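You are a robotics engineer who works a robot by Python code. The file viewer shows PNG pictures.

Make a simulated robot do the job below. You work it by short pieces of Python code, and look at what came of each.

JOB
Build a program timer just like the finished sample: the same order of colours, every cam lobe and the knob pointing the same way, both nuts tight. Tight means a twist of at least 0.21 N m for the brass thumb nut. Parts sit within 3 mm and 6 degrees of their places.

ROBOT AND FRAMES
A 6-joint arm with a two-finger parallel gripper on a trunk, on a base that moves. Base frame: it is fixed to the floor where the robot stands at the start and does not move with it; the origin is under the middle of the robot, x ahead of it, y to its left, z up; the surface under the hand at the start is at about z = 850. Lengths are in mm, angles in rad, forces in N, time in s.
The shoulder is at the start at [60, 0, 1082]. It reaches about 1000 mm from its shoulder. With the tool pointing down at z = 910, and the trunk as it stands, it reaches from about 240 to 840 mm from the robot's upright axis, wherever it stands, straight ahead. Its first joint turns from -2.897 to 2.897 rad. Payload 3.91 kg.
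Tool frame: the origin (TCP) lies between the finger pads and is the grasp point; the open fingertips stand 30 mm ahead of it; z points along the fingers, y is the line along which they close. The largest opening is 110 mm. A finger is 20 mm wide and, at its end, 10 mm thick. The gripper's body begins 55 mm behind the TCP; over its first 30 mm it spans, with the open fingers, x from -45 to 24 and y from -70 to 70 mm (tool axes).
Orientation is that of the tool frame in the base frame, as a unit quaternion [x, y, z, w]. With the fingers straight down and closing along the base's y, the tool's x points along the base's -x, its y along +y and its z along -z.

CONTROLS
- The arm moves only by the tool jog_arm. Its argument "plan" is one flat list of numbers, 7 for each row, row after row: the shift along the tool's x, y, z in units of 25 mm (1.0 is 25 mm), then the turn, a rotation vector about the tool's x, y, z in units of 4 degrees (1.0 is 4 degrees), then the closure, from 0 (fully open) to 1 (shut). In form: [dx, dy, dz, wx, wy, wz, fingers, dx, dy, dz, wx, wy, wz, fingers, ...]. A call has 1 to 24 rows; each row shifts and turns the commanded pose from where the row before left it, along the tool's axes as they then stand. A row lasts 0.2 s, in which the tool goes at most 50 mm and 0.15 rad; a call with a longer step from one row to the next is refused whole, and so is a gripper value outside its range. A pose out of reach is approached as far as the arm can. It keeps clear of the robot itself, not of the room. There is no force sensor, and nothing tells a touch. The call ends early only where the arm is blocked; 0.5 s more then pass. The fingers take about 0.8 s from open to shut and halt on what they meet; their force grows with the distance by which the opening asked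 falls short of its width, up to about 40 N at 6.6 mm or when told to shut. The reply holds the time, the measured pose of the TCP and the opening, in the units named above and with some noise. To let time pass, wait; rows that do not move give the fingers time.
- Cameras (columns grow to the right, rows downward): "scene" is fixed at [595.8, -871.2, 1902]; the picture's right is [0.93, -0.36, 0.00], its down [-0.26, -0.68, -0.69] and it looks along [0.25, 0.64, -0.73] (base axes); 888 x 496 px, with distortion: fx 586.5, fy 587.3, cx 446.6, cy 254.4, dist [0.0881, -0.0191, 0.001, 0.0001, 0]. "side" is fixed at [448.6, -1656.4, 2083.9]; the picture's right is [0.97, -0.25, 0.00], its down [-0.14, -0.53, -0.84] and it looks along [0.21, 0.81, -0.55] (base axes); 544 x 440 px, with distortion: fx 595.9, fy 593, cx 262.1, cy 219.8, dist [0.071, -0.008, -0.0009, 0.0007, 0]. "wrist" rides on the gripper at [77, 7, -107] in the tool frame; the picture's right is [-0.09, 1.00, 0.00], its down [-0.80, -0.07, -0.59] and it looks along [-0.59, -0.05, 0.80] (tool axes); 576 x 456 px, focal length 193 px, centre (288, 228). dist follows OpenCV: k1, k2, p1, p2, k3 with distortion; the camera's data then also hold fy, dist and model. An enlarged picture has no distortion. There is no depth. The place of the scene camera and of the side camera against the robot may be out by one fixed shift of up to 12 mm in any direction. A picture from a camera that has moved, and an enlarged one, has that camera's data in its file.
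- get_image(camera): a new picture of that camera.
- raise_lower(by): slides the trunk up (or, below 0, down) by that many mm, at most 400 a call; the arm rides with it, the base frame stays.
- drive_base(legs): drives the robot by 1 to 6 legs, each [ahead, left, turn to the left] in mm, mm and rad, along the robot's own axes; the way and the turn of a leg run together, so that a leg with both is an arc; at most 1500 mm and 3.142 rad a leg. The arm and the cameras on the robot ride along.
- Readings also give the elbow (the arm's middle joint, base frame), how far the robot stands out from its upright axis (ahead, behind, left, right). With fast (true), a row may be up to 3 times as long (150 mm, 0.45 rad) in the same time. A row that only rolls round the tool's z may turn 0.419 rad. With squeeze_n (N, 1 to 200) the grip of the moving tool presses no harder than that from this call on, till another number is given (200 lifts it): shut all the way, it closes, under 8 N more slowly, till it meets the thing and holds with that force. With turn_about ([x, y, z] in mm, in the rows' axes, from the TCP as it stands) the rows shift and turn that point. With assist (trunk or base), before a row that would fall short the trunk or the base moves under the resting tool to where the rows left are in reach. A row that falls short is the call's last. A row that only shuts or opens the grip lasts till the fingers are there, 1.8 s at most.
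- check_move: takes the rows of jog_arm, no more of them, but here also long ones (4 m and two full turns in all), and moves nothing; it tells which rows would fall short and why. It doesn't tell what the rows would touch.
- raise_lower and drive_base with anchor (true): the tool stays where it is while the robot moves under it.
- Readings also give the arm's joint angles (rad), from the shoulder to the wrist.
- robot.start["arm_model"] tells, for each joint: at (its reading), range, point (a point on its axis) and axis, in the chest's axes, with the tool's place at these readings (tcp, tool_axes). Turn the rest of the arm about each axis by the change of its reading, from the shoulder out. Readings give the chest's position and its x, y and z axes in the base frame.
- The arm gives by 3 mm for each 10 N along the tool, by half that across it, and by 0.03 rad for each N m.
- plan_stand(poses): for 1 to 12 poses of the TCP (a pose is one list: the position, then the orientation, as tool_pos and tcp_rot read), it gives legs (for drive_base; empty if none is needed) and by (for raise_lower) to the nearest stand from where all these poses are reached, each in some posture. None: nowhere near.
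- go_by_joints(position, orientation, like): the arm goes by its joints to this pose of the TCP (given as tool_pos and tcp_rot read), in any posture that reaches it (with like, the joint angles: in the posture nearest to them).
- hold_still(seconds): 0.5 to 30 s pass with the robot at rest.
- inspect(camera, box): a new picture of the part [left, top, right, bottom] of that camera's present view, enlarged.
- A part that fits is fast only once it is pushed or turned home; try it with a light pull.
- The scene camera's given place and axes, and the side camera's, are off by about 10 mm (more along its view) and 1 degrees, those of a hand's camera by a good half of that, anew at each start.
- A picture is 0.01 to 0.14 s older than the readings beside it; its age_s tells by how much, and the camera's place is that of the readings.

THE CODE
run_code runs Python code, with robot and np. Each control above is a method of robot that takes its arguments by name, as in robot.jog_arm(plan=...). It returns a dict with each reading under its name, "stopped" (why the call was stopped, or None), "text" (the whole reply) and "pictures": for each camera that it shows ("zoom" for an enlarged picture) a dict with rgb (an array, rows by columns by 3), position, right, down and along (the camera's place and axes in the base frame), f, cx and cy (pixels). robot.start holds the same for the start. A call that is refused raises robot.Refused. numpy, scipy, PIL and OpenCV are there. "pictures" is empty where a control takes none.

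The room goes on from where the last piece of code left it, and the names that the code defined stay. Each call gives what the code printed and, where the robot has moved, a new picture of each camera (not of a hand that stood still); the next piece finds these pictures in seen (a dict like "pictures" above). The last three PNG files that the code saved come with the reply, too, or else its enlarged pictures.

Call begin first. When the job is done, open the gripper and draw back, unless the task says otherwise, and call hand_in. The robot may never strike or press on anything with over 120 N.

Request:
begin()

```text
The code runs in /workdir/runs/start0.
time_s: 0.0
tool_pos: [326.0, 361.1, 1140.3]
tcp_rot: [-0.001, 1.0, -0.001, 0.0]
finger_gap: 110.1
joint angles: [-1.08, 0.382, 0.0, 1.487, 0.0, 1.272, 1.08]
elbow: [116.9, 101.8, 1503.0]
trunk travel left (down, up): [-497.0, 43.0]
robot x, y, heading: [-0.1, -0.8, -0.004]
stands out: [375.0, 280.0, 444.0, 280.0]
chest position: [-0.9, 0.7, 1081.7]
chest axes: [[1.0, 0.0, -0.0002], [0.0, 1.0, -0.0011], [0.0002, 0.0011, 1.0]]
at 0 s; pictures: scene, wrist, side
```

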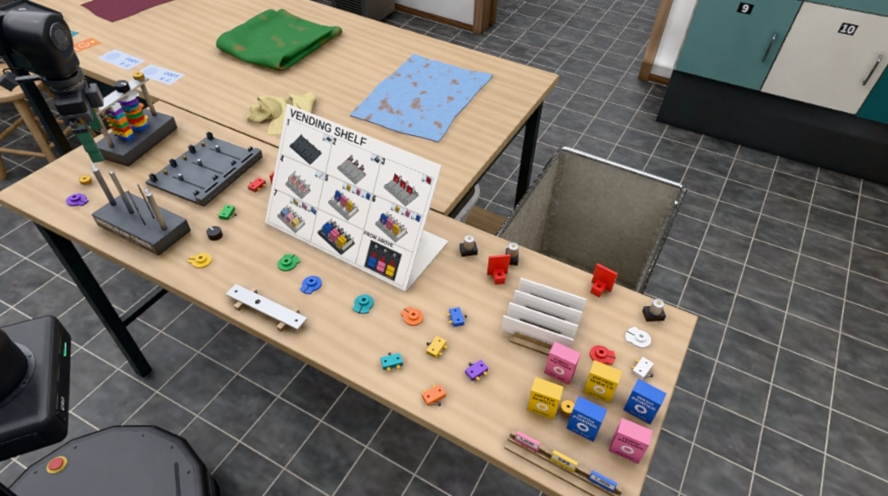

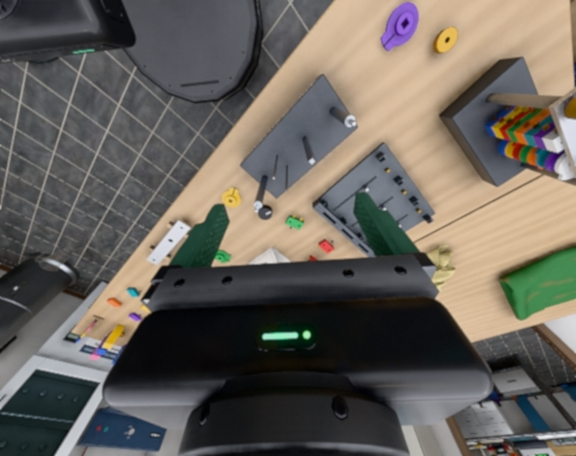

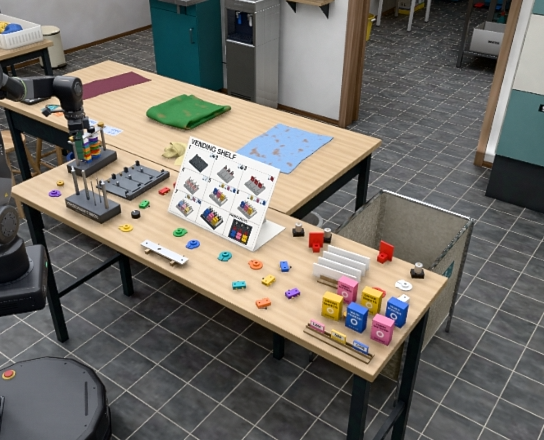

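```python
import json
print(robot.start.keys())
print(robot.start["arm_model"])
for k,v in robot.start["pictures"].items():
    print(k,{a:b for a,b in v.items() if a!='rgb'})
from PIL import Image
def zoom(cam,box,name=None):
    r=robot.inspect(camera=cam,box=box)
    p=r["pictures"]["zoom"]
    if name: Image.fromarray(p["rgb"]).save(name)
    return p
p=zoom("scene",[50,50,230,200],"a.png"); print(p['rgb'].shape,{a:b for a,b in p.items() if a!='rgb'})
p=zoom("scene",[50,150,250,290],"b.png")
p=zoom("wrist",[430,40,576,200],"c.png")
```

```text
dict_keys(['stopped', 'text', 'time_s', 'tool_pos', 'tcp_rot', 'finger_gap', 'joint angles', 'elbow', 'trunk travel left (down, up)', 'robot x, y, heading', 'stands out', 'chest position', 'chest axes', 'pictures', 'arm_model'])
{'at': [-1.07984, 0.38223, 0.0, 1.48772, 0.0, 1.27165, 1.07984], 'range': [[-2.86234, 2.86234], [-1.46608, 2.05949], [0.0, 0.0], [0.03491, 2.6529], [-2.86234, 2.86234], [-2.00713, 2.00713], [-3.00197, 3.00197]], 'point': [[59.8, -1.0, -179.9], [59.8, -1.2, 0.1], [82.5, 41.1, 119.9], [113.5, 98.8, 417.9], [158.4, 183.0, 336.2], [326.2, 358.6, 264.3], [326.2, 358.7, 194.3]], 'axis': [[0.0002, 0.0011, -1.0], [-0.8819, 0.4715, 0.0004], [0.0, 0.0, 0.0], [-0.8819, 0.4715, 0.0004], [0.4506, 0.843, -0.2937], [-0.8819, 0.4715, 0.0003], [0.0002, 0.0011, -1.0]], 'slides': [False, False, False, False, False, False, False], 'tcp': [326.2, 358.9, 59.3], 'tool_axes': [[-1.0, 0.0, -0.0002], [-0.0001, 1.0, 0.0011], [0.0002, 0.0011, -1.0]]}
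scene {'position': array([ 595.8, -871.2, 1902. ]), 'right': array([ 0.9312, -0.3645,  0.    ]), 'down': array([-0.2647, -0.6763, -0.6874]), 'along': array([ 0.2506,  0.6402, -0.7262]), 'f': 586.5, 'cx': 446.6, 'cy': 254.4, 'fy': 587.3, 'dist': array([ 0.0881, -0.0191,  0.001 ,  0.0001,  0.    ]), 'model': 'radial', 'age_s': 0.108}
wrist {'position': array([ 248.8,  368.7, 1246.6]), 'right': array([ 0.0885,  0.9961, -0.0015]), 'down': array([ 0.8011, -0.0703,  0.5943]), 'along': array([ 0.5919, -0.0539, -0.8041]), 'f': 193.2, 'cx': 288.0, 'cy': 228.0, 'age_s': 0.103}
side {'position': array([  448.6, -1656.4,  2083.9]), 'right': array([ 0.9675, -0.2527,  0.    ]), 'down': array([-0.139 , -0.5321, -0.8352]), 'along': array([ 0.2111,  0.8081, -0.55  ]), 'f': 595.9, 'cx': 262.1, 'cy': 219.8, 'fy': 593.0, 'dist': array([ 0.071 , -0.008 , -0.0009,  0.0007,  0.    ]), 'model': 'radial', 'age_s': 0.109}
(498, 888, 3) {'position': array([ 595.8, -871.2, 1902. ]), 'right': array([ 0.9312, -0.3645,  0.    ]), 'down': array([-0.2647, -0.6763, -0.6874]), 'along': array([ 0.2506,  0.6402, -0.7262]), 'f': 1981.2, 'cx': 1450.2, 'cy': 676.4, 'age_s': 0.108}
at 0 s; pictures: a.png, b.png, c.png
```

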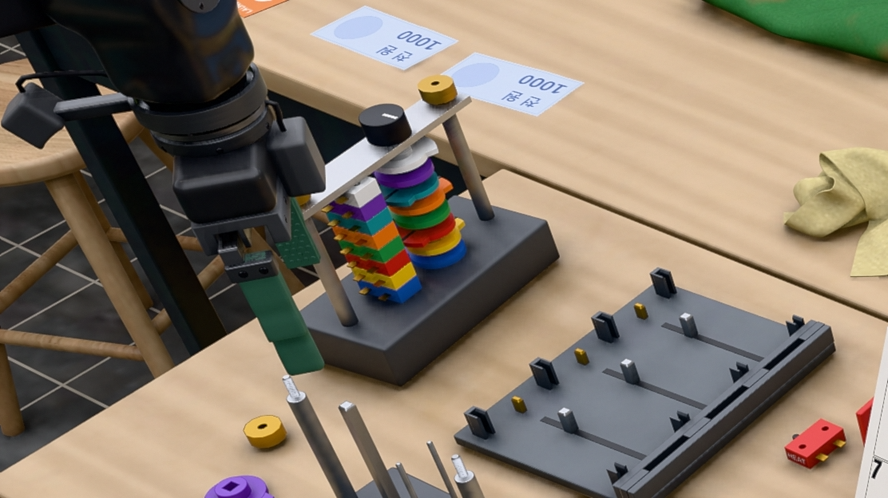

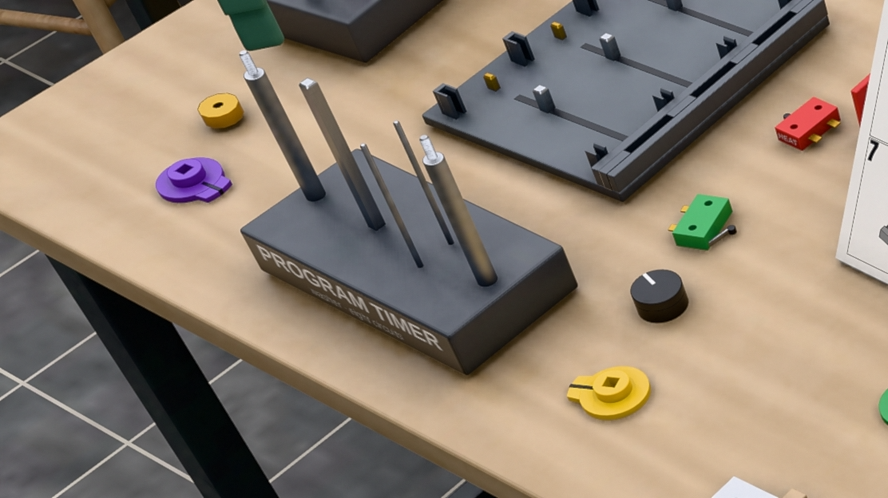

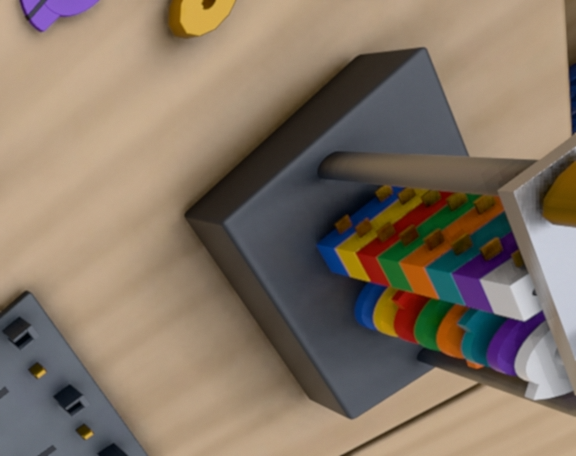

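```python
p=zoom("scene",[200,230,400,345],"a.png")
p=zoom("scene",[340,280,520,420],"b.png")
p=zoom("scene",[500,280,700,470],"c.png")
```

```text
at 0 s; pictures: a.png, b.png, c.png
```

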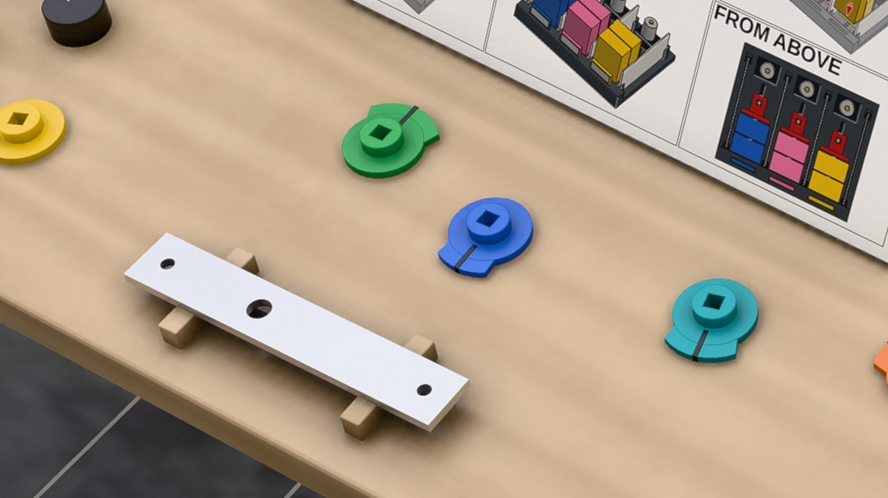

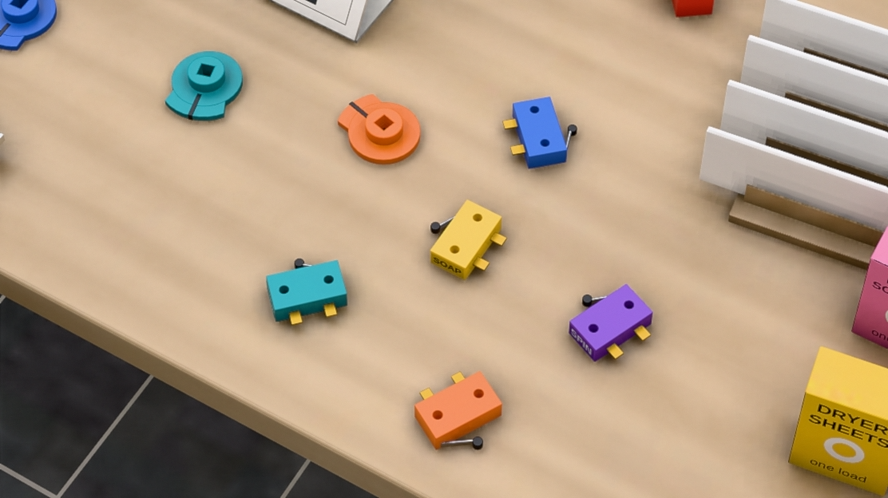

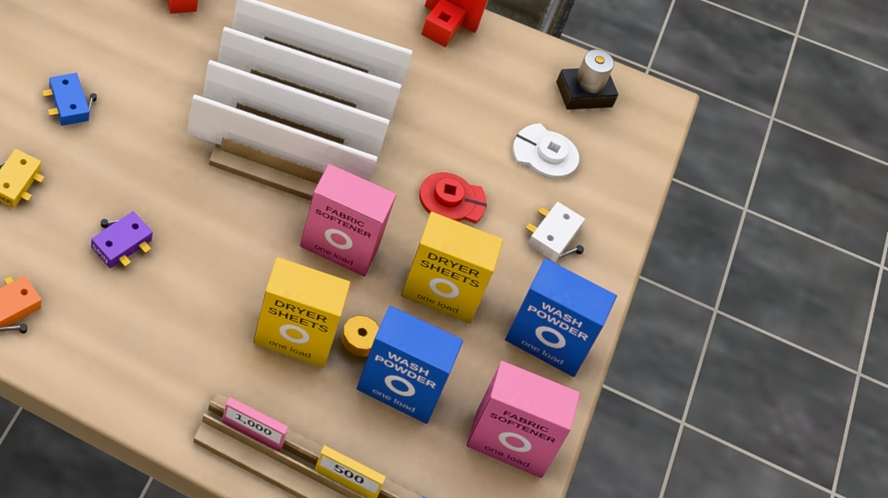

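```python
p=zoom("scene",[80,60,190,170],"a.png")
p=zoom("side",[55,110,135,190],"b.png")
p=zoom("scene",[220,90,460,300],"c.png")
```

```text
at 0 s; pictures: a.png, b.png, c.png
```

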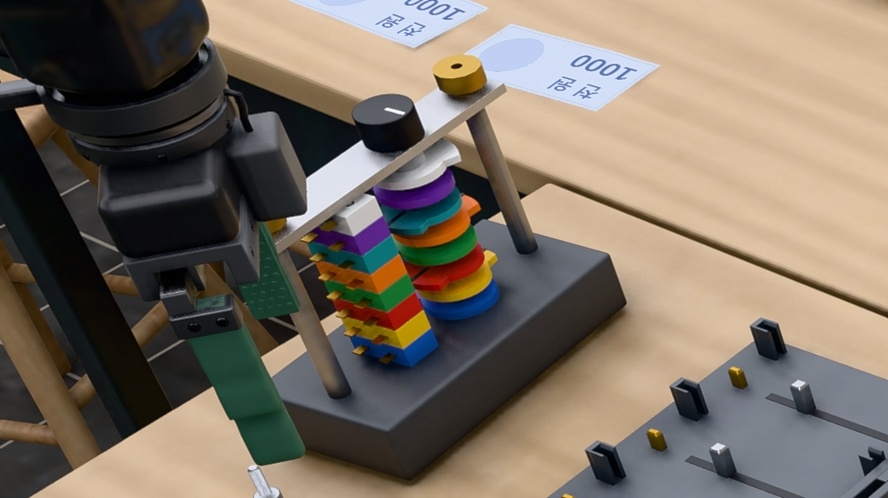

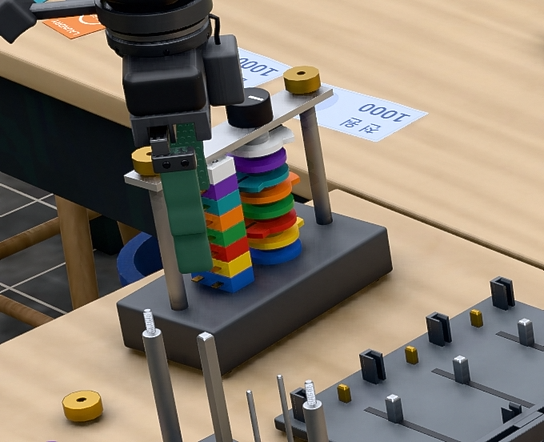

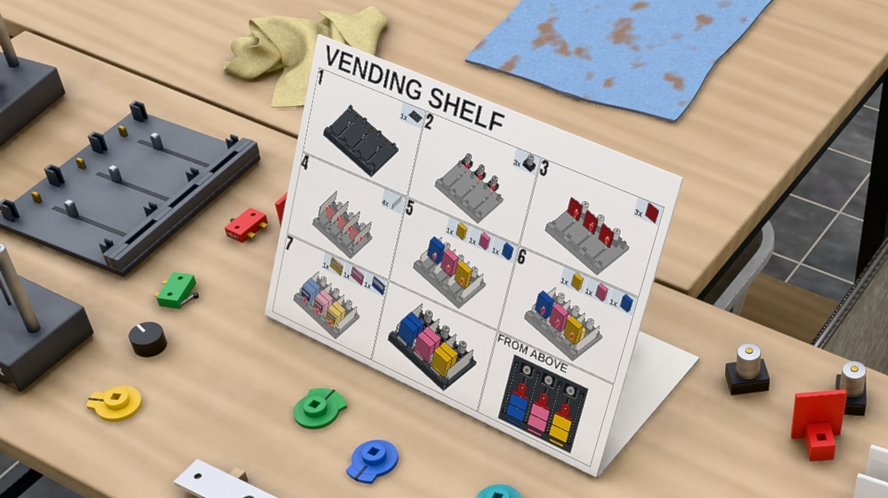

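```python
import cv2, time
from scipy.spatial.transform import Rotation as Rot
from scipy.optimize import least_squares
np.set_printoptions(precision=2,suppress=True,linewidth=150)
def camR(p): return np.array([p['right'],p['down'],p['along']],float)
def ray(p,u,v):
    fy=p.get('fy',p['f'])
    if p.get('dist') is not None:
        K=np.array([[p['f'],0,p['cx']],[0,fy,p['cy']],[0,0,1]])
        x,y=cv2.undistortPoints(np.array([[[u,v]]],float),K,np.array(p['dist']))[0,0]
    else: x,y=(u-p['cx'])/p['f'],(v-p['cy'])/fy
    d=camR(p).T@np.array([x,y,1.]); return d/np.linalg.norm(d)
def onz(p,u,v,z):
    d=ray(p,u,v); o=np.array(p['position'],float); return o+d*(z-o[2])/d[2]
def proj(p,X):
    X=np.atleast_2d(np.array(X,float)); c=(X-np.array(p['position']))@camR(p).T
    x,y=c[:,0]/c[:,2],c[:,1]/c[:,2]
    if p.get('dist') is not None:
        k1,k2,p1,p2,k3=p['dist']; r2=x*x+y*y; s=1+k1*r2+k2*r2**2+k3*r2**3
        x,y=x*s+2*p1*x*y+p2*(r2+2*x*x),y*s+p1*(r2+2*y*y)+2*p2*x*y
    return np.c_[p['f']*x+p['cx'],p.get('fy',p['f'])*y+p['cy']].squeeze()
def tri(obs):
    A=np.zeros((3,3));b=np.zeros(3)
    for p,u,v in obs:
        d=ray(p,u,v);M=np.eye(3)-np.outer(d,d);A+=M;b+=M@np.array(p['position'])
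    X=np.linalg.solve(A,b); return X,[proj(p,X)-[u,v] for p,u,v in obs]
S0=robot.start['pictures']['scene']; W0=robot.start['pictures']['wrist']; D0=robot.start['pictures']['side']
pts=dict(nut1=(85,180),c_purple=(77,200),c_yellow=(200,260),c_green=(288,262),c_blue=(311,285),c_teal=(364,303),c_orange=(413,316),c_red=(602,354),c_white=(638,337),
 s_green=(227,212),s_red=(257,184),s_blue=(457,316),s_yellow=(437,347),s_teal=(391,361),s_purple=(476,370),s_orange=(434,395),s_white=(643,368),knob=(214,232),nut2=(567,407),plateL=(236,289),plateR=(297,322),
 base_c=(140,240),tcornerNL=(-10,203),tedge1=(40,222),tedge2=(550,495),tcornerFR=(697,316),tedge3=(640,495),cardL=(265,223),cardR=(407,291),cardB=(448,240),sample_corner=(126,166))
for k,(u,v) in pts.items(): print(k,onz(S0,u,v,855))
print(onz(W0,402,23,855),onz(W0,446,40,855),onz(W0,231,197,855),onz(W0,295,221,855))
```

```text
nut1 [148.14 666.26 855.  ]
c_purple [130.82 585.63 855.  ]
c_yellow [398.86 250.82 855.  ]
c_green [591.47 167.99 855.  ]
c_blue [626.91  75.79 855.  ]
c_teal [726.76 -21.22 855.  ]
c_orange [818.28 -96.98 855.  ]
c_red [1156.44 -335.28  855.  ]
c_white [1251.2 -325.2  855. ]
s_green [479.74 402.13 855.  ]
s_red [569.66 488.93 855.  ]
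s_blue [ 909.77 -132.84  855.  ]
s_yellow [ 838.97 -193.77  855.  ]
s_teal [ 737.16 -191.16  855.  ]
s_purple [ 894.   -275.99  855.  ]
s_orange [ 793.1  -298.19  855.  ]
s_white [1216.08 -394.16  855.  ]
knob [440.34 337.67 855.  ]
nut2 [1026.91 -416.51  855.  ]
plateL [465.3  126.83 855.  ]
plateR [575.57 -18.64 855.  ]
base_c [271.93 372.94 855.  ]
tcornerNL [-65.42 647.69 855.  ]
tedge1 [ 51.11 527.08 855.  ]
tedge2 [ 914.64 -553.08  855.  ]
tcornerFR [1403.12 -322.93  855.  ]
tedge3 [1060.92 -607.73  855.  ]
cardL [563.42 325.17 855.  ]
cardR [829.03 -23.4  855.  ]
cardB [978.55  96.93 855.  ]
sample_corner [248.74 693.66 855.  ]
[192.63 534.67 855.  ] [216.18 603.36 855.  ] [439.26 222.12 855.  ] [517.28 361.46 855.  ]
at 0 s; pictures: none, as the robot has not moved
```

```python
for n,o in dict(purple=[(S0,77,199),(W0,402,23),(D0,55,193)],nut=[(S0,85,179),(W0,446,40),(D0,60,183)],yellow=[(S0,201,259),(W0,231,197),(D0,126,227)],sg=[(S0,227,211),(W0,295,221),(D0,145,203)],
  post1=[(S0,97,166),(W0,351,122)],post2=[(S0,149,191),(W0,258,205)],shaft=[(S0,112,174),(W0,312,162)]).items():
    print(n,*tri(o))
r=robot.hold_still(seconds=0.5); print(r['text']); print(r.keys())
L=[]
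for i in range(8):
    r=robot.get_image(camera='wrist'); L.append(r); 
print(r.keys()); print(r['text'])
print([l['pictures']['wrist']['position'] for l in L])
```

```text
purple [174.83 517.05 889.3 ] [array([12.85,  3.37]), array([  2.28, -26.35]), array([-0.47, -3.9 ])]
nut [197.53 567.   907.26] [array([11.88,  3.83]), array([  3.26, -25.91]), array([-0.02, -4.62])]
yellow [420.07 226.29 870.66] [array([7.54, 1.09]), array([-2.24, -4.79]), array([-1.77, -3.01])]
sg [496.67 361.16 879.82] [array([6.41, 2.26]), array([-0.45, -1.25]), array([-3.11, -2.48])]
post1 [ 268.28  414.12 1062.04] [array([ 4.32, -3.12]), array([ -5.04, -13.33])]
post2 [ 357.25  318.12 1036.71] [array([ 2.44, -2.45]), array([-3.17, -5.12])]
shaft [ 297.61  380.22 1059.34] [array([ 4.72, -4.12]), array([ -6.64, -12.86])]
time_s: 0.5
tool_pos: [325.9, 361.5, 1140.8]
tcp_rot: [-0.001, 1.0, -0.001, 0.0]
finger_gap: 110.1
joint angles: [-1.08, 0.382, 0.0, 1.485, 0.0, 1.274, 1.08]
elbow: [112.4, 104.2, 1501.0]
trunk travel left (down, up): [-497.0, 43.0]
robot x, y, heading: [-0.1, -0.8, -0.004]
stands out: [375.0, 280.0, 444.0, 280.0]
chest position: [-0.9, 0.7, 1081.7]
chest axes: [[1.0, 0.0, -0.0002], [0.0, 1.0, -0.0011], [0.0002, 0.0011, 1.0]]
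dict_keys(['stopped', 'text', 'time_s', 'tool_pos', 'tcp_rot', 'finger_gap', 'joint angles', 'elbow', 'trunk travel left (down, up)', 'robot x, y, heading', 'stands out', 'chest position', 'chest axes', 'pictures'])
dict_keys(['stopped', 'text', 'taken', 'pictures'])
taken
[array([ 248.8,  369.4, 1246. ]), array([ 248.8,  369.4, 1246. ]), array([ 248.8,  369.4, 1246. ]), array([ 248.8,  369.4, 1246. ]), array([ 248.8,  369.4, 1246. ]), array([ 248.8,  369.4, 1246. ]), array([ 248.8,  369.4, 1246. ]), array([ 248.8,  369.4, 1246. ])]
at 1 s; pictures: scene, wrist, side
```

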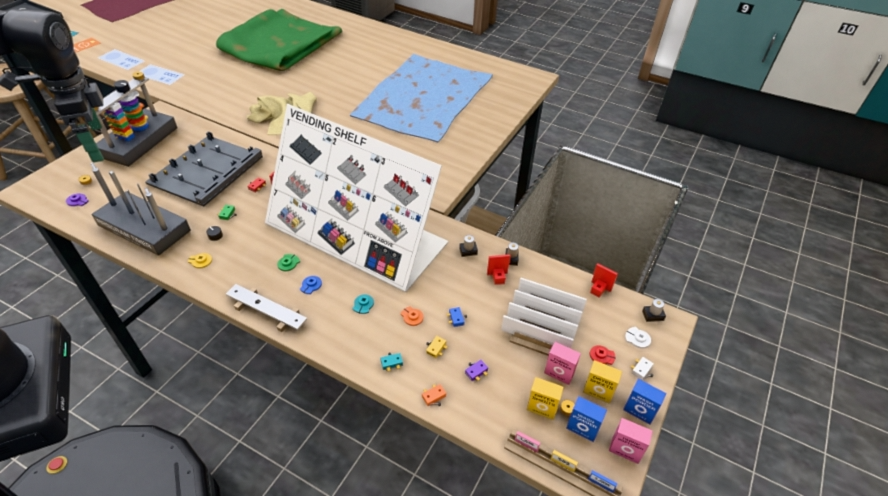

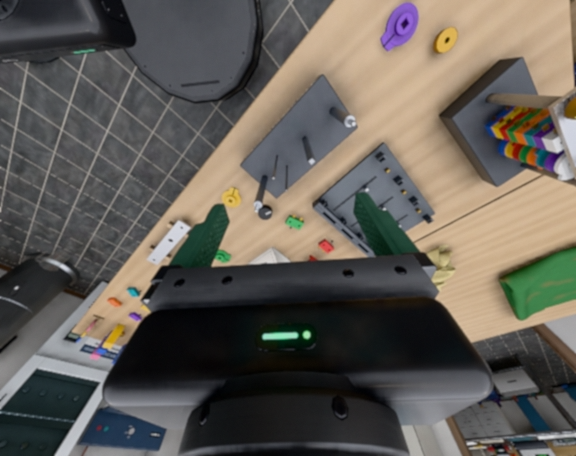

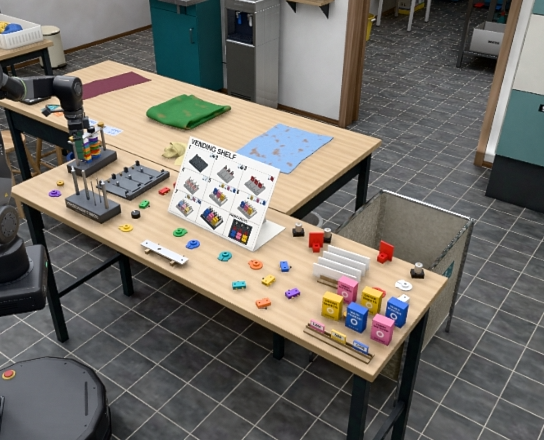

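```python
R0=np.array([[-1,0,0],[0,1,0],[0,0,-1.]])
def Rz(a): return Rot.from_euler('z',a,degrees=True).as_matrix()
def Ry(a): return Rot.from_euler('y',a,degrees=True).as_matrix()
def Rx(a): return Rot.from_euler('x',a,degrees=True).as_matrix()
def ori(yaw,tilt=0,roll=0):
    # yaw: heading the camera looks toward; tilt>0: fingers point forward (away from camera side); tilt=-36: camera looks straight down
    return Rz(yaw)@Ry(-tilt)@Rx(roll)@R0
ST={'r':r if 'tool_pos' in r else robot.hold_still(seconds=0.5),'g':0.0}
def pose(r=None):
    r=r or ST['r']; return np.array(r['tool_pos'],float),Rot.from_quat(r['tcp_rot']).as_matrix()
def ypr(R):
    M=R@R0.T; y,p,rr=Rot.from_matrix(M).as_euler('ZYX',degrees=True); return np.array([y,-p,rr])
def status():
    r=ST['r'];p,R=pose(); print('t',r['time_s'],'pos',p,'ypr',ypr(R),'gap',r['finger_gap'],'q',np.array(r['joint angles']),'stopped',r['stopped'])
def rows_between(p0,Ra,p1,Rb,g,step=40,astep=7.5,nmin=1):
    rv=Rot.from_matrix(Ra.T@Rb).as_rotvec(); d=np.array(p1,float)-p0
    n=int(max(nmin,np.ceil(np.linalg.norm(d)/step),np.ceil(np.degrees(np.linalg.norm(rv))/astep)))
    rows=[];R=Ra.copy()
    for i in range(n):
        rows.append(list(R.T@d/n/25)+list(np.degrees(rv)/n/4)+[g]); R=R@Rot.from_rotvec(rv/n).as_matrix()
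    return rows
def jog(rows,**kw):
    for i in range(0,len(rows),24):
        r=robot.jog_arm(plan=[float(x) for row in rows[i:i+24] for x in row],**kw); ST['r']=r; ST['g']=rows[min(i+23,len(rows)-1)][6]
        if r['stopped']: print('STOPPED',r['stopped']); return r
    return r
def check(p1,Rb):
    p0,Ra=pose(); rows=rows_between(p0,Ra,p1,Rb,ST['g'],step=100,astep=20)
    return robot.check_move(plan=[float(x) for row in rows for x in row])['text']
def goto(p1,Rb=None,g=None,step=40,astep=7.5,**kw):
    p0,Ra=pose()
    if Rb is None: Rb=Ra
    return jog(rows_between(p0,Ra,p1,Rb,ST['g'] if g is None else g,step,astep),**kw)
print(ST['r']['tcp_rot'],ST['r']['tool_pos'])
print(check([326,361,1230],ori(0)))
r=goto([326,361,1230],ori(0)); status(); print(r['text']); print(r['pictures'].keys())
```

```text
[-0.001, 1.0, -0.001, 0.0] [325.9, 361.5, 1140.7]
every row is in reach
t 2.7 pos [ 328.4  358.8 1229.6] ypr [ 0.11 -0.   -0.11] gap 110.1 q [-1.07  0.31  0.    1.31  0.    1.51  1.07] stopped None
time_s: 2.7
tool_pos: [328.4, 358.8, 1229.6]
tcp_rot: [-0.001, 1.0, -0.001, 0.0]
finger_gap: 110.1
joint angles: [-1.075, 0.314, 0.0, 1.314, 0.0, 1.513, 1.075]
elbow: [102.6, 75.3, 1506.2]
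joints allow a turn about the tool's z of: [1.92, -4.014]
trunk travel left (down, up): [-497.0, 43.0]
robot x, y, heading: [-0.1, -0.8, -0.004]
stands out: [376.0, 280.0, 434.0, 280.0]
chest position: [-0.9, 0.6, 1081.7]
chest axes: [[1.0, 0.0, -0.0002], [0.0, 1.0, -0.001], [0.0002, 0.001, 1.0]]
dict_keys([])
at 3 s; pictures: scene, wrist, side
```

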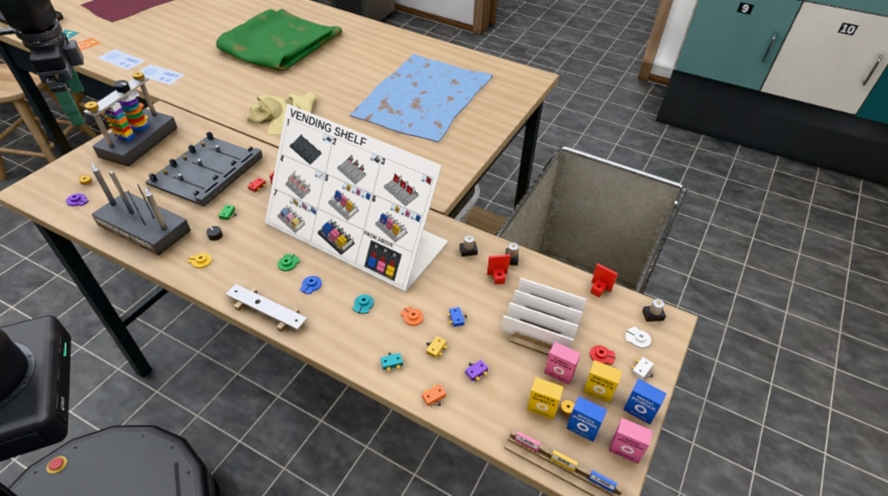

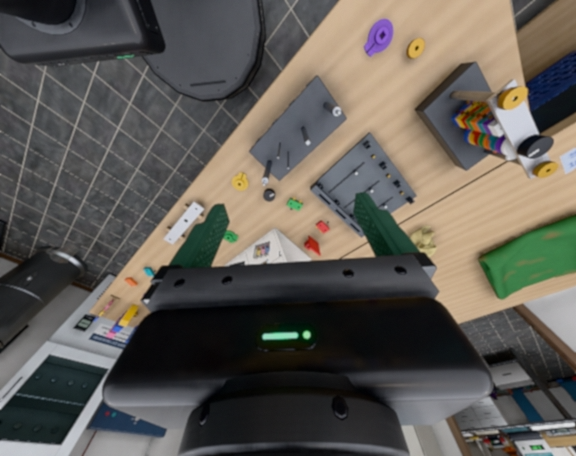

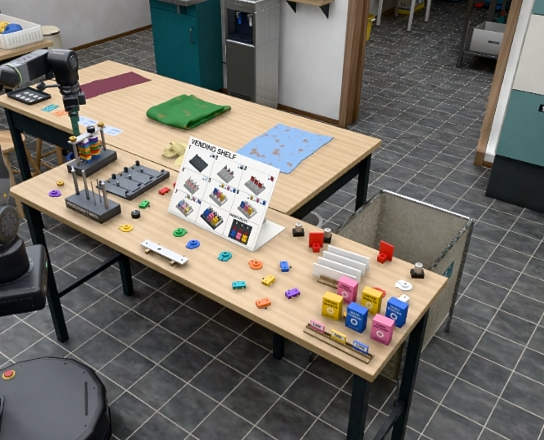

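```python
def still(n=1):
    P=[]
    for i in range(n):
        r=robot.hold_still(seconds=0.5); ST['r']=r; P.append(list(r['tool_pos'])+list(ypr(pose()[1])))
    return np.array(P)
P=still(6); print(P,P.std(0))
def rel(d,g=None,n=1):
    p,R=pose(); row=list(R.T@np.array(d,float)/25/n)+[0,0,0,ST['g'] if g is None else g]
    return jog([row]*n)
for d in [[0,0,0],[0,0,0],[1,0,0],[1,0,0],[1,0,0],[-1,0,0],[-1,0,0],[-1,0,0],[0,1,0],[0,1,0],[0,1,0],[0,-1,0],[0,-1,0],[0,-1,0],[0,0,1],[0,0,1],[0,0,-1],[0,0,-1]]:
    rel(d); print(d,end=' '); status()
```

```text
[[ 328.3   358.8  1229.6     0.11   -0.     -0.11]
 [ 328.3   358.8  1229.5     0.11   -0.     -0.11]
 [ 328.3   358.8  1229.5     0.11   -0.     -0.11]
 [ 328.3   358.8  1229.5     0.11   -0.     -0.11]
 [ 328.4   358.8  1229.5     0.11   -0.     -0.11]
 [ 328.3   358.8  1229.5     0.11   -0.     -0.11]] [0.04 0.   0.04 0.   0.   0.  ]
[0, 0, 0] t 6.0 pos [ 328.3  358.8 1229.5] ypr [ 0.11 -0.   -0.11] gap 110.1 q [-1.07  0.31  0.    1.31  0.    1.51  1.07] stopped None
[0, 0, 0] t 6.3 pos [ 328.3  358.8 1229.5] ypr [ 0.11 -0.   -0.11] gap 110.1 q [-1.07  0.31  0.    1.31  0.    1.51  1.07] stopped None
[1, 0, 0] t 6.6 pos [ 328.3  358.9 1229.5] ypr [ 0.11 -0.   -0.11] gap 110.1 q [-1.07  0.31  0.    1.31  0.    1.51  1.07] stopped None
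[1, 0, 0] t 7.2 pos [ 329.3  358.1 1229.6] ypr [ 0.11 -0.   -0.11] gap 110.1 q [-1.07  0.32  0.    1.31  0.    1.51  1.07] stopped None
[1, 0, 0] t 7.8 pos [ 329.7  360.1 1231. ] ypr [ 0.11 -0.   -0.11] gap 110.1 q [-1.07  0.32  0.    1.31  0.    1.52  1.07] stopped None
[-1, 0, 0] t 8.2 pos [ 328.   358.2 1230. ] ypr [ 0.11 -0.   -0.11] gap 110.1 q [-1.07  0.32  0.    1.31  0.    1.51  1.07] stopped None
[-1, 0, 0] t 8.9 pos [ 327.   359.5 1231.2] ypr [ 0.11 -0.   -0.11] gap 110.1 q [-1.07  0.31  0.    1.31  0.    1.52  1.07] stopped None
[-1, 0, 0] t 9.3 pos [ 327.2  360.4 1231.1] ypr [ 0.11 -0.   -0.11] gap 110.1 q [-1.08  0.31  0.    1.31  0.    1.51  1.08] stopped None
[0, 1, 0] t 9.8 pos [ 327.1  360.7 1230.6] ypr [ 0.11 -0.   -0.11] gap 110.1 q [-1.08  0.32  0.    1.31  0.    1.51  1.08] stopped None
[0, 1, 0] t 10.4 pos [ 326.3  362.3 1228.5] ypr [ 0.11 -0.   -0.11] gap 110.1 q [-1.08  0.32  0.    1.31  0.    1.51  1.08] stopped None
[0, 1, 0] t 10.8 pos [ 326.1  362.6 1229. ] ypr [ 0.11 -0.   -0.11] gap 110.1 q [-1.08  0.32  0.    1.31  0.    1.51  1.08] stopped None
[0, -1, 0] t 11.1 pos [ 326.1  362.6 1229. ] ypr [ 0.11 -0.   -0.11] gap 110.1 q [-1.08  0.32  0.    1.31  0.    1.51  1.08] stopped None
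[0, -1, 0] t 11.7 pos [ 327.4  361.2 1229.2] ypr [ 0.11 -0.   -0.11] gap 110.1 q [-1.08  0.32  0.    1.31  0.    1.51  1.08] stopped None
[0, -1, 0] t 12.3 pos [ 328.  359. 1230.] ypr [ 0.11 -0.   -0.11] gap 110.1 q [-1.08  0.31  0.    1.31  0.    1.51  1.08] stopped None
[0, 0, 1] t 12.9 pos [ 326.3  359.8 1231.4] ypr [ 0.11 -0.   -0.11] gap 110.1 q [-1.08  0.31  0.    1.31  0.    1.52  1.08] stopped None
[0, 0, 1] t 13.2 pos [ 326.1  360.1 1231.8] ypr [ 0.11 -0.   -0.11] gap 110.1 q [-1.08  0.31  0.    1.31  0.    1.52  1.08] stopped None
[0, 0, -1] t 13.9 pos [ 326.   358.8 1231.3] ypr [ 0.11 -0.   -0.11] gap 110.1 q [-1.08  0.31  0.    1.31  0.    1.52  1.08] stopped None
[0, 0, -1] t 14.4 pos [ 327.3  359.5 1229.8] ypr [ 0.11 -0.   -0.11] gap 110.1 q [-1.08  0.31  0.    1.31  0.    1.51  1.08] stopped None
at 14 s; pictures: scene, wrist, side
```

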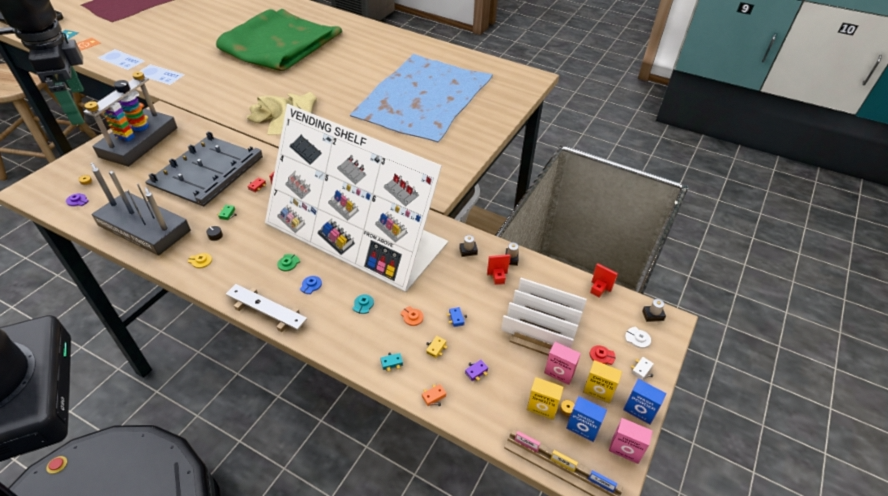

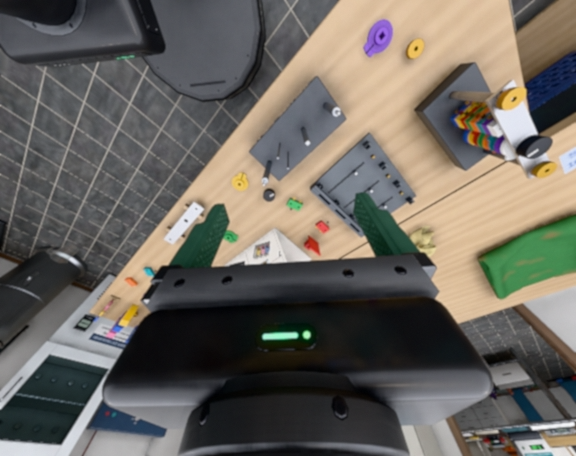

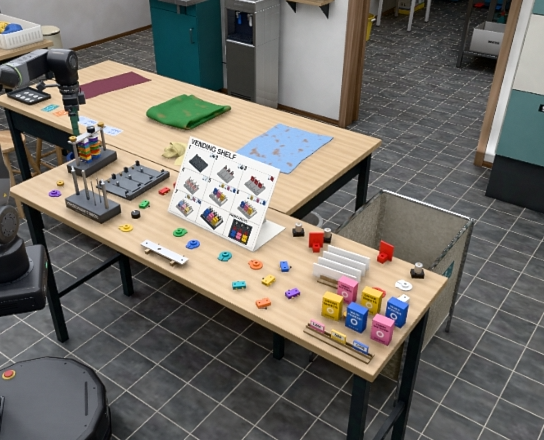

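```python
def gray(p): return cv2.cvtColor(p['rgb'],cv2.COLOR_RGB2GRAY).astype(np.float32)
box=[260,90,356,166]
ref=zoom('wrist',box,'a.png'); print(ref['rgb'].shape,ref['f'],ref['cx'],ref['cy'])
def shift(a,b):
    M=np.eye(2,3,dtype=np.float32)
    s,_=cv2.phaseCorrelate(gray(a),gray(b)); M[:,2]=s
    cc,M=cv2.findTransformECC(gray(a),gray(b),M,cv2.MOTION_TRANSLATION,(3,100,1e-6),None,5)
    return M[:,2]
Xc=onz(ref,288,228,900); print(Xc)
u0=proj(ref,Xc)
for d in [[0,0,0],[1,0,0],[1,0,0],[1,0,0],[-1,0,0],[-1,0,0],[-1,0,0],[0,1,0],[0,1,0],[0,1,0],[0,-1,0],[0,-1,0],[0,-1,0],[0,0,0]]:
    rel(d); z=zoom('wrist',box); print(d,pose()[0],'meas',shift(ref,z),'pred',proj(z,Xc)-u0,z['position'])
```

```text
(456, 576, 3) 1159.1 168.0 828.0
[320.8  400.64 900.  ]
[0, 0, 0] [ 327.2  359.5 1229.7] meas [-0.34  0.94] pred [0.12 0.33] [ 247.7  367.5 1334.9]
[1, 0, 0] [ 327.6  360.5 1230.4] meas [-0.34 -0.53] pred [ 1.59 -6.45] [ 248.8  366.9 1336.4]
[1, 0, 0] [ 327.7  359.5 1230. ] meas [ 0.06 -3.45] pred [ 1.13 -9.67] [ 250.1  366.6 1337. ]
[1, 0, 0] [ 329.9  359.6 1231.6] meas [ 0.73 -8.96] pred [ -2.35 -12.47] [ 251.9  367.9 1336.3]
[-1, 0, 0] [ 329.   360.  1230.1] meas [ 1.23 -6.7 ] pred [ 3.75 -8.66] [ 249.9  367.2 1334.9]
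[-1, 0, 0] [ 329.1  359.9 1230.1] meas [ 1.25 -4.04] pred [ 3.78 -8.67] [ 249.9  367.2 1334.9]
[-1, 0, 0] [ 326.1  359.2 1230.8] meas [1.05 1.06] pred [ 3.13 -4.21] [ 249.2  366.3 1336. ]
[0, 1, 0] [ 326.4  361.1 1229.6] meas [-1.    2.28] pred [1.49 0.05] [ 248.5  367.1 1335.2]
[0, 1, 0] [ 327.   362.5 1230.7] meas [-5.5   2.22] pred [-7.92 -7.61] [ 250.   370.  1336.2]
[0, 1, 0] [ 326.8  362.9 1230.9] meas [-11.42   1.7 ] pred [-7.54 -0.58] [ 248.1  370.6 1335.8]
[0, -1, 0] [ 325.5  361.9 1229.4] meas [-9.62  3.5 ] pred [-8.94  1.66] [ 247.4  370.3 1335.2]
[0, -1, 0] [ 326.8  360.8 1230. ] meas [-3.39  1.85] pred [ 0.59 -2.8 ] [ 248.5  367.8 1336.5]
[0, -1, 0] [ 325.8  358.7 1230.3] meas [-1.15  1.16] pred [ 1.27 -4.5 ] [ 248.4  367.  1336.2]
[0, 0, 0] [ 325.7  358.8 1230.2] meas [-0.2   2.26] pred [ 1.23 -4.  ] [ 248.3  367.1 1336.1]
at 21 s; pictures: scene, wrist, side, a.png
```

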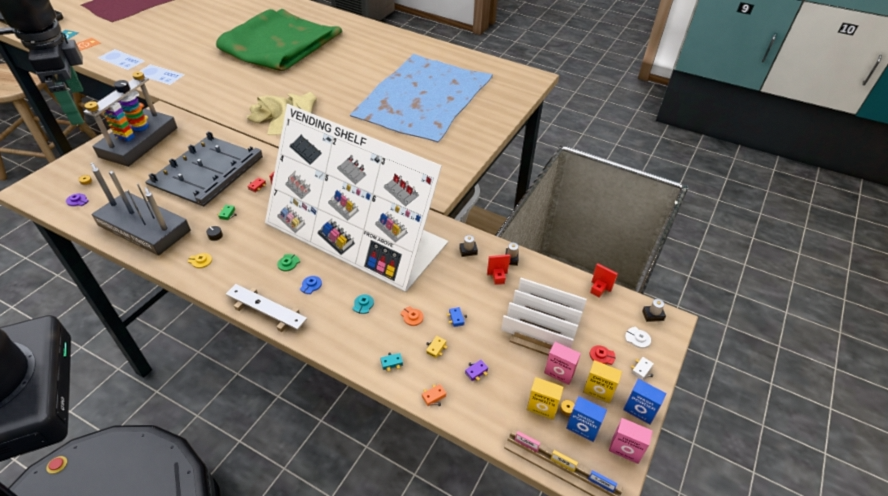

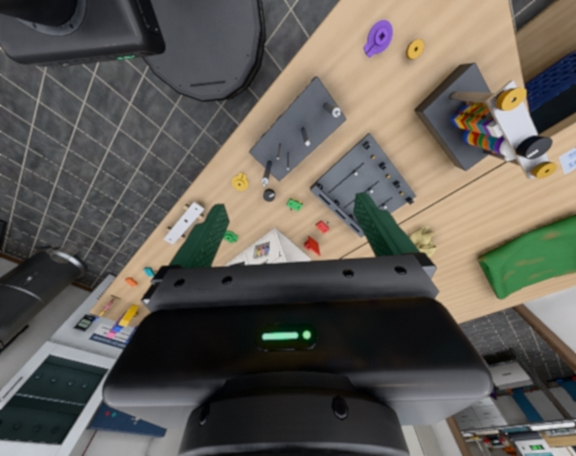

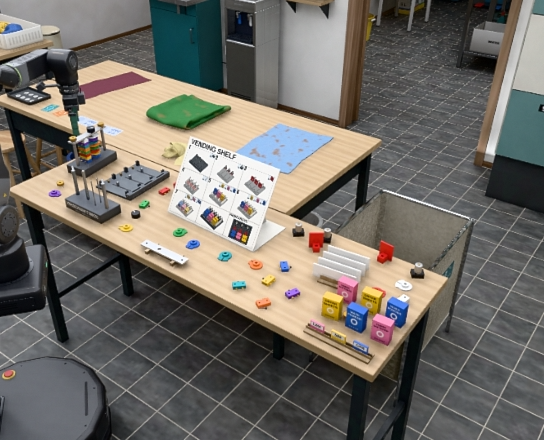

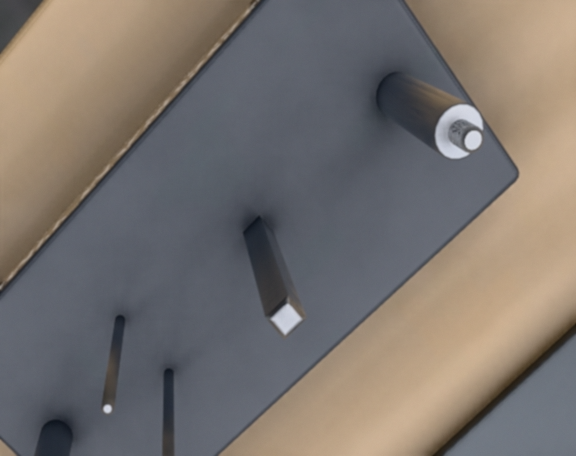

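```python
CMD={'p':np.array([326.3,359.2,1230.3]),'R':R0.copy()}
RES=[]
def apply_rows(rows):
    for row in rows:
        CMD['p']=CMD['p']+CMD['R']@np.array(row[:3])*25
        CMD['R']=CMD['R']@Rot.from_rotvec(np.radians(np.array(row[3:6])*4)).as_matrix()
def resid():
    p,R=pose(); return p-CMD['p'],np.degrees(Rot.from_matrix(R@CMD['R'].T).as_rotvec())
def jog(rows,**kw):
    for i in range(0,len(rows),24):
        ch=rows[i:i+24]
        r=robot.jog_arm(plan=[float(x) for row in ch for x in row],**kw); ST['r']=r; ST['g']=ch[-1][6]
        apply_rows(ch); dp,dr=resid(); RES.append((CMD['p'].copy(),CMD['R'].copy(),dp,dr))
        if r['stopped'] or np.linalg.norm(dp)>12:
            print('STOPPED/OFF',r['stopped'],dp,dr,r['text'][:400]); raise RuntimeError('move stopped')
    return r
def sync():
    CMD['p'],CMD['R']=pose()
def goto(p1=None,Rb=None,g=None,step=40,astep=7.5,nmin=1,**kw):
    if Rb is None: Rb=CMD['R']
    if p1 is None: p1=CMD['p']
    return jog(rows_between(CMD['p'],CMD['R'],p1,Rb,ST['g'] if g is None else g,step,astep,nmin),**kw)
def rel(d,**kw): return goto(CMD['p']+np.array(d,float),**kw)
def check(p1,Rb):
    rows=rows_between(CMD['p'],CMD['R'],p1,Rb,ST['g'],step=60,astep=15)
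    return robot.check_move(plan=[float(x) for row in rows for x in row])['text']
def status():
    r=ST['r'];dp,dr=resid(); print('t',r['time_s'],'cmd',CMD['p'],ypr(CMD['R']),'res',dp,dr,'gap',r['finger_gap'],'q',np.array(r['joint angles']))
# nominal hand-eye
pW,RW=np.array(robot.start['tool_pos']),Rot.from_quat(robot.start['tcp_rot']).as_matrix()
HE={'t':np.array([77.3,7.2,-106.5]),'R':(RW.T@camR(W0).T)}
print(HE, RW.T@(W0['position']-pW))
def wcam(p=None,tool=None):
    # wrist camera data from tracked pose and hand-eye
    tp,tR=tool if tool is not None else (CMD['p'],CMD['R'])
    Rc=tR@HE['R']; d=dict(p) if p is not None else dict(f=193.2,cx=288.,cy=228.)
    d['position']=tp+tR@HE['t']; d['right'],d['down'],d['along']=Rc.T; d['tool']=(tp.copy(),tR.copy()); return d
def viewpose(X,dist,R,v=170,u=288):
    Rc=R@HE['R']; d=np.array([(u-288)/193.2,(v-228)/193.2,1]); d=Rc@d/np.linalg.norm(d)
    return np.array(X)-d*dist-R@HE['t']
def hires(k=3,box=(0,0,576,304)):
    # stitched enlarged wrist picture
    w,h=576//k,456//k
    nx=int(np.ceil((box[2]-box[0])/w)); ny=int(np.ceil((box[3]-box[1])/h))
    im=np.zeros((ny*456,nx*576,3),np.uint8)
    for j in range(ny):
        for i in range(nx):
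            z=zoom('wrist',[box[0]+i*w,box[1]+j*h,box[0]+(i+1)*w,box[1]+(j+1)*h])
            if i==0 and j==0: z0=z
            im[j*456:(j+1)*456,i*576:(i+1)*576]=z['rgb']
    d=dict(z0); d['rgb']=im; d['rep']={k:z0[k] for k in ['position','right','down','along']}; d['q']=ST['r']['joint angles']; d['meas']=pose()
    return wcam(d)
def save(p,name='a.png'): Image.fromarray(p['rgb'] if isinstance(p,dict) else p).save(name)
Xa=np.array([315,378,1000.])
for yaw,tilt in [(40,0),(40,-25),(40,20),(-40,0),(120,0),(200,0),(-100,0)]:
    R=ori(yaw,tilt); p=viewpose(Xa,270,R); print(yaw,tilt,p,check(p,R))
```

```text
{'t': array([  77.3,    7.2, -106.5]), 'R': array([[-0.09, -0.8 , -0.59],
       [ 1.  , -0.07, -0.05],
       [-0.  , -0.59,  0.8 ]])} [  77.18    7.54 -106.32]
40 0 [ 304.    370.02 1147.59] every row is in reach
40 -25 [ 352.76  410.93 1139.49] every row is in reach
40 20 [ 265.96  338.1  1134.06] every row is in reach
-40 0 [ 305.23  387.44 1147.59] every row is in reach
120 0 [ 320.95  365.78 1147.59] every row is in reach
200 0 [ 328.06  381.74 1147.59] would fall short: row 8, 9, 10, 11 (row 8: joint 6 at its end (1 is at the shoulder); short by 3.0 mm and 0.105 rad; another posture of the arm reaches the last pose; with assist the robot looks for a place from which the rows are in reach)
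-100 0 [ 318.29  391.18 1147.59] every row is in reach
at 21 s; pictures: scene, wrist, side
```

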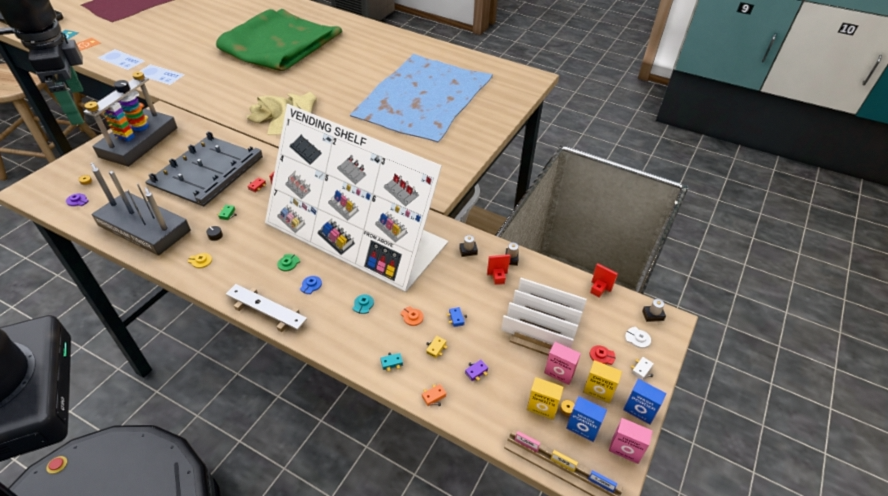

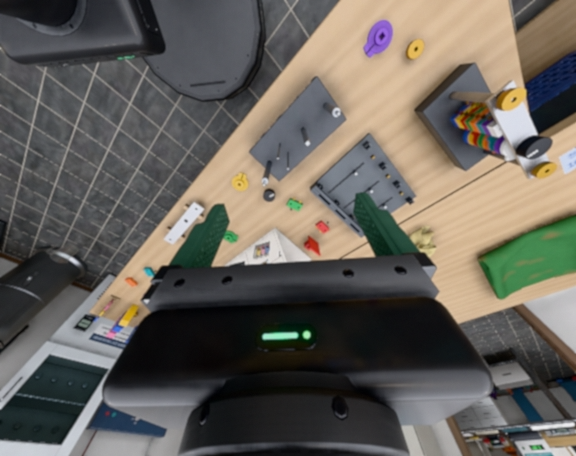

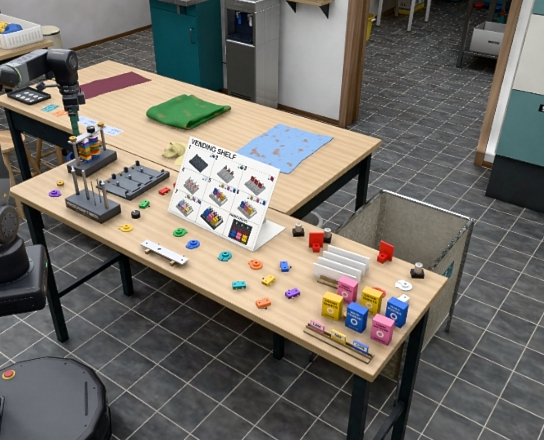

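```python
V=[]
t0=time.time()
for i,(yaw,tilt) in enumerate([(40,0),(40,-25),(40,20)]):
    R=ori(yaw,tilt); p=viewpose(Xa,270,R); goto(p,R); still(); status()
    v=hires(); V.append(v); save(v,'abc'[i]+'.png'); print(v['f'],v['cx'],v['cy'],v['position']-v['rep']['position'],time.time()-t0)
```

```text
t 23.2 cmd [ 304.    370.02 1147.59] [40. -0.  0.] res [-0.6  -0.42  0.11] [ 0.04 -0.11 -0.23] gap 110.1 q [-1.14  0.36  0.    1.49 -0.    1.29  0.44]
579.6 864.0 684.0 [ 0.96 -0.85 -0.01] 10.082690000534058
t 25.0 cmd [ 352.76  410.93 1139.49] [ 40. -25.   0.] res [ 1.04  0.57 -0.79] [ 0.13 -0.01 -0.03] gap 110.1 q [-1.02  0.7   0.    1.03  0.14  1.82  0.33]
579.6 864.0 684.0 [ 0.14 -0.66  1.78] 20.127483129501343
t 27.1 cmd [ 265.96  338.1  1134.06] [40. 20.  0.] res [-0.66  0.7  -0.26] [-0.35 -0.1  -0.17] gap 110.1 q [-1.29  0.15  0.    1.87 -0.26  0.84  0.74]
579.6 864.0 684.0 [ 1.18 -3.39  0.79] 30.33486580848694
at 27 s; pictures: scene, wrist, side, a.png, b.png, c.png
```

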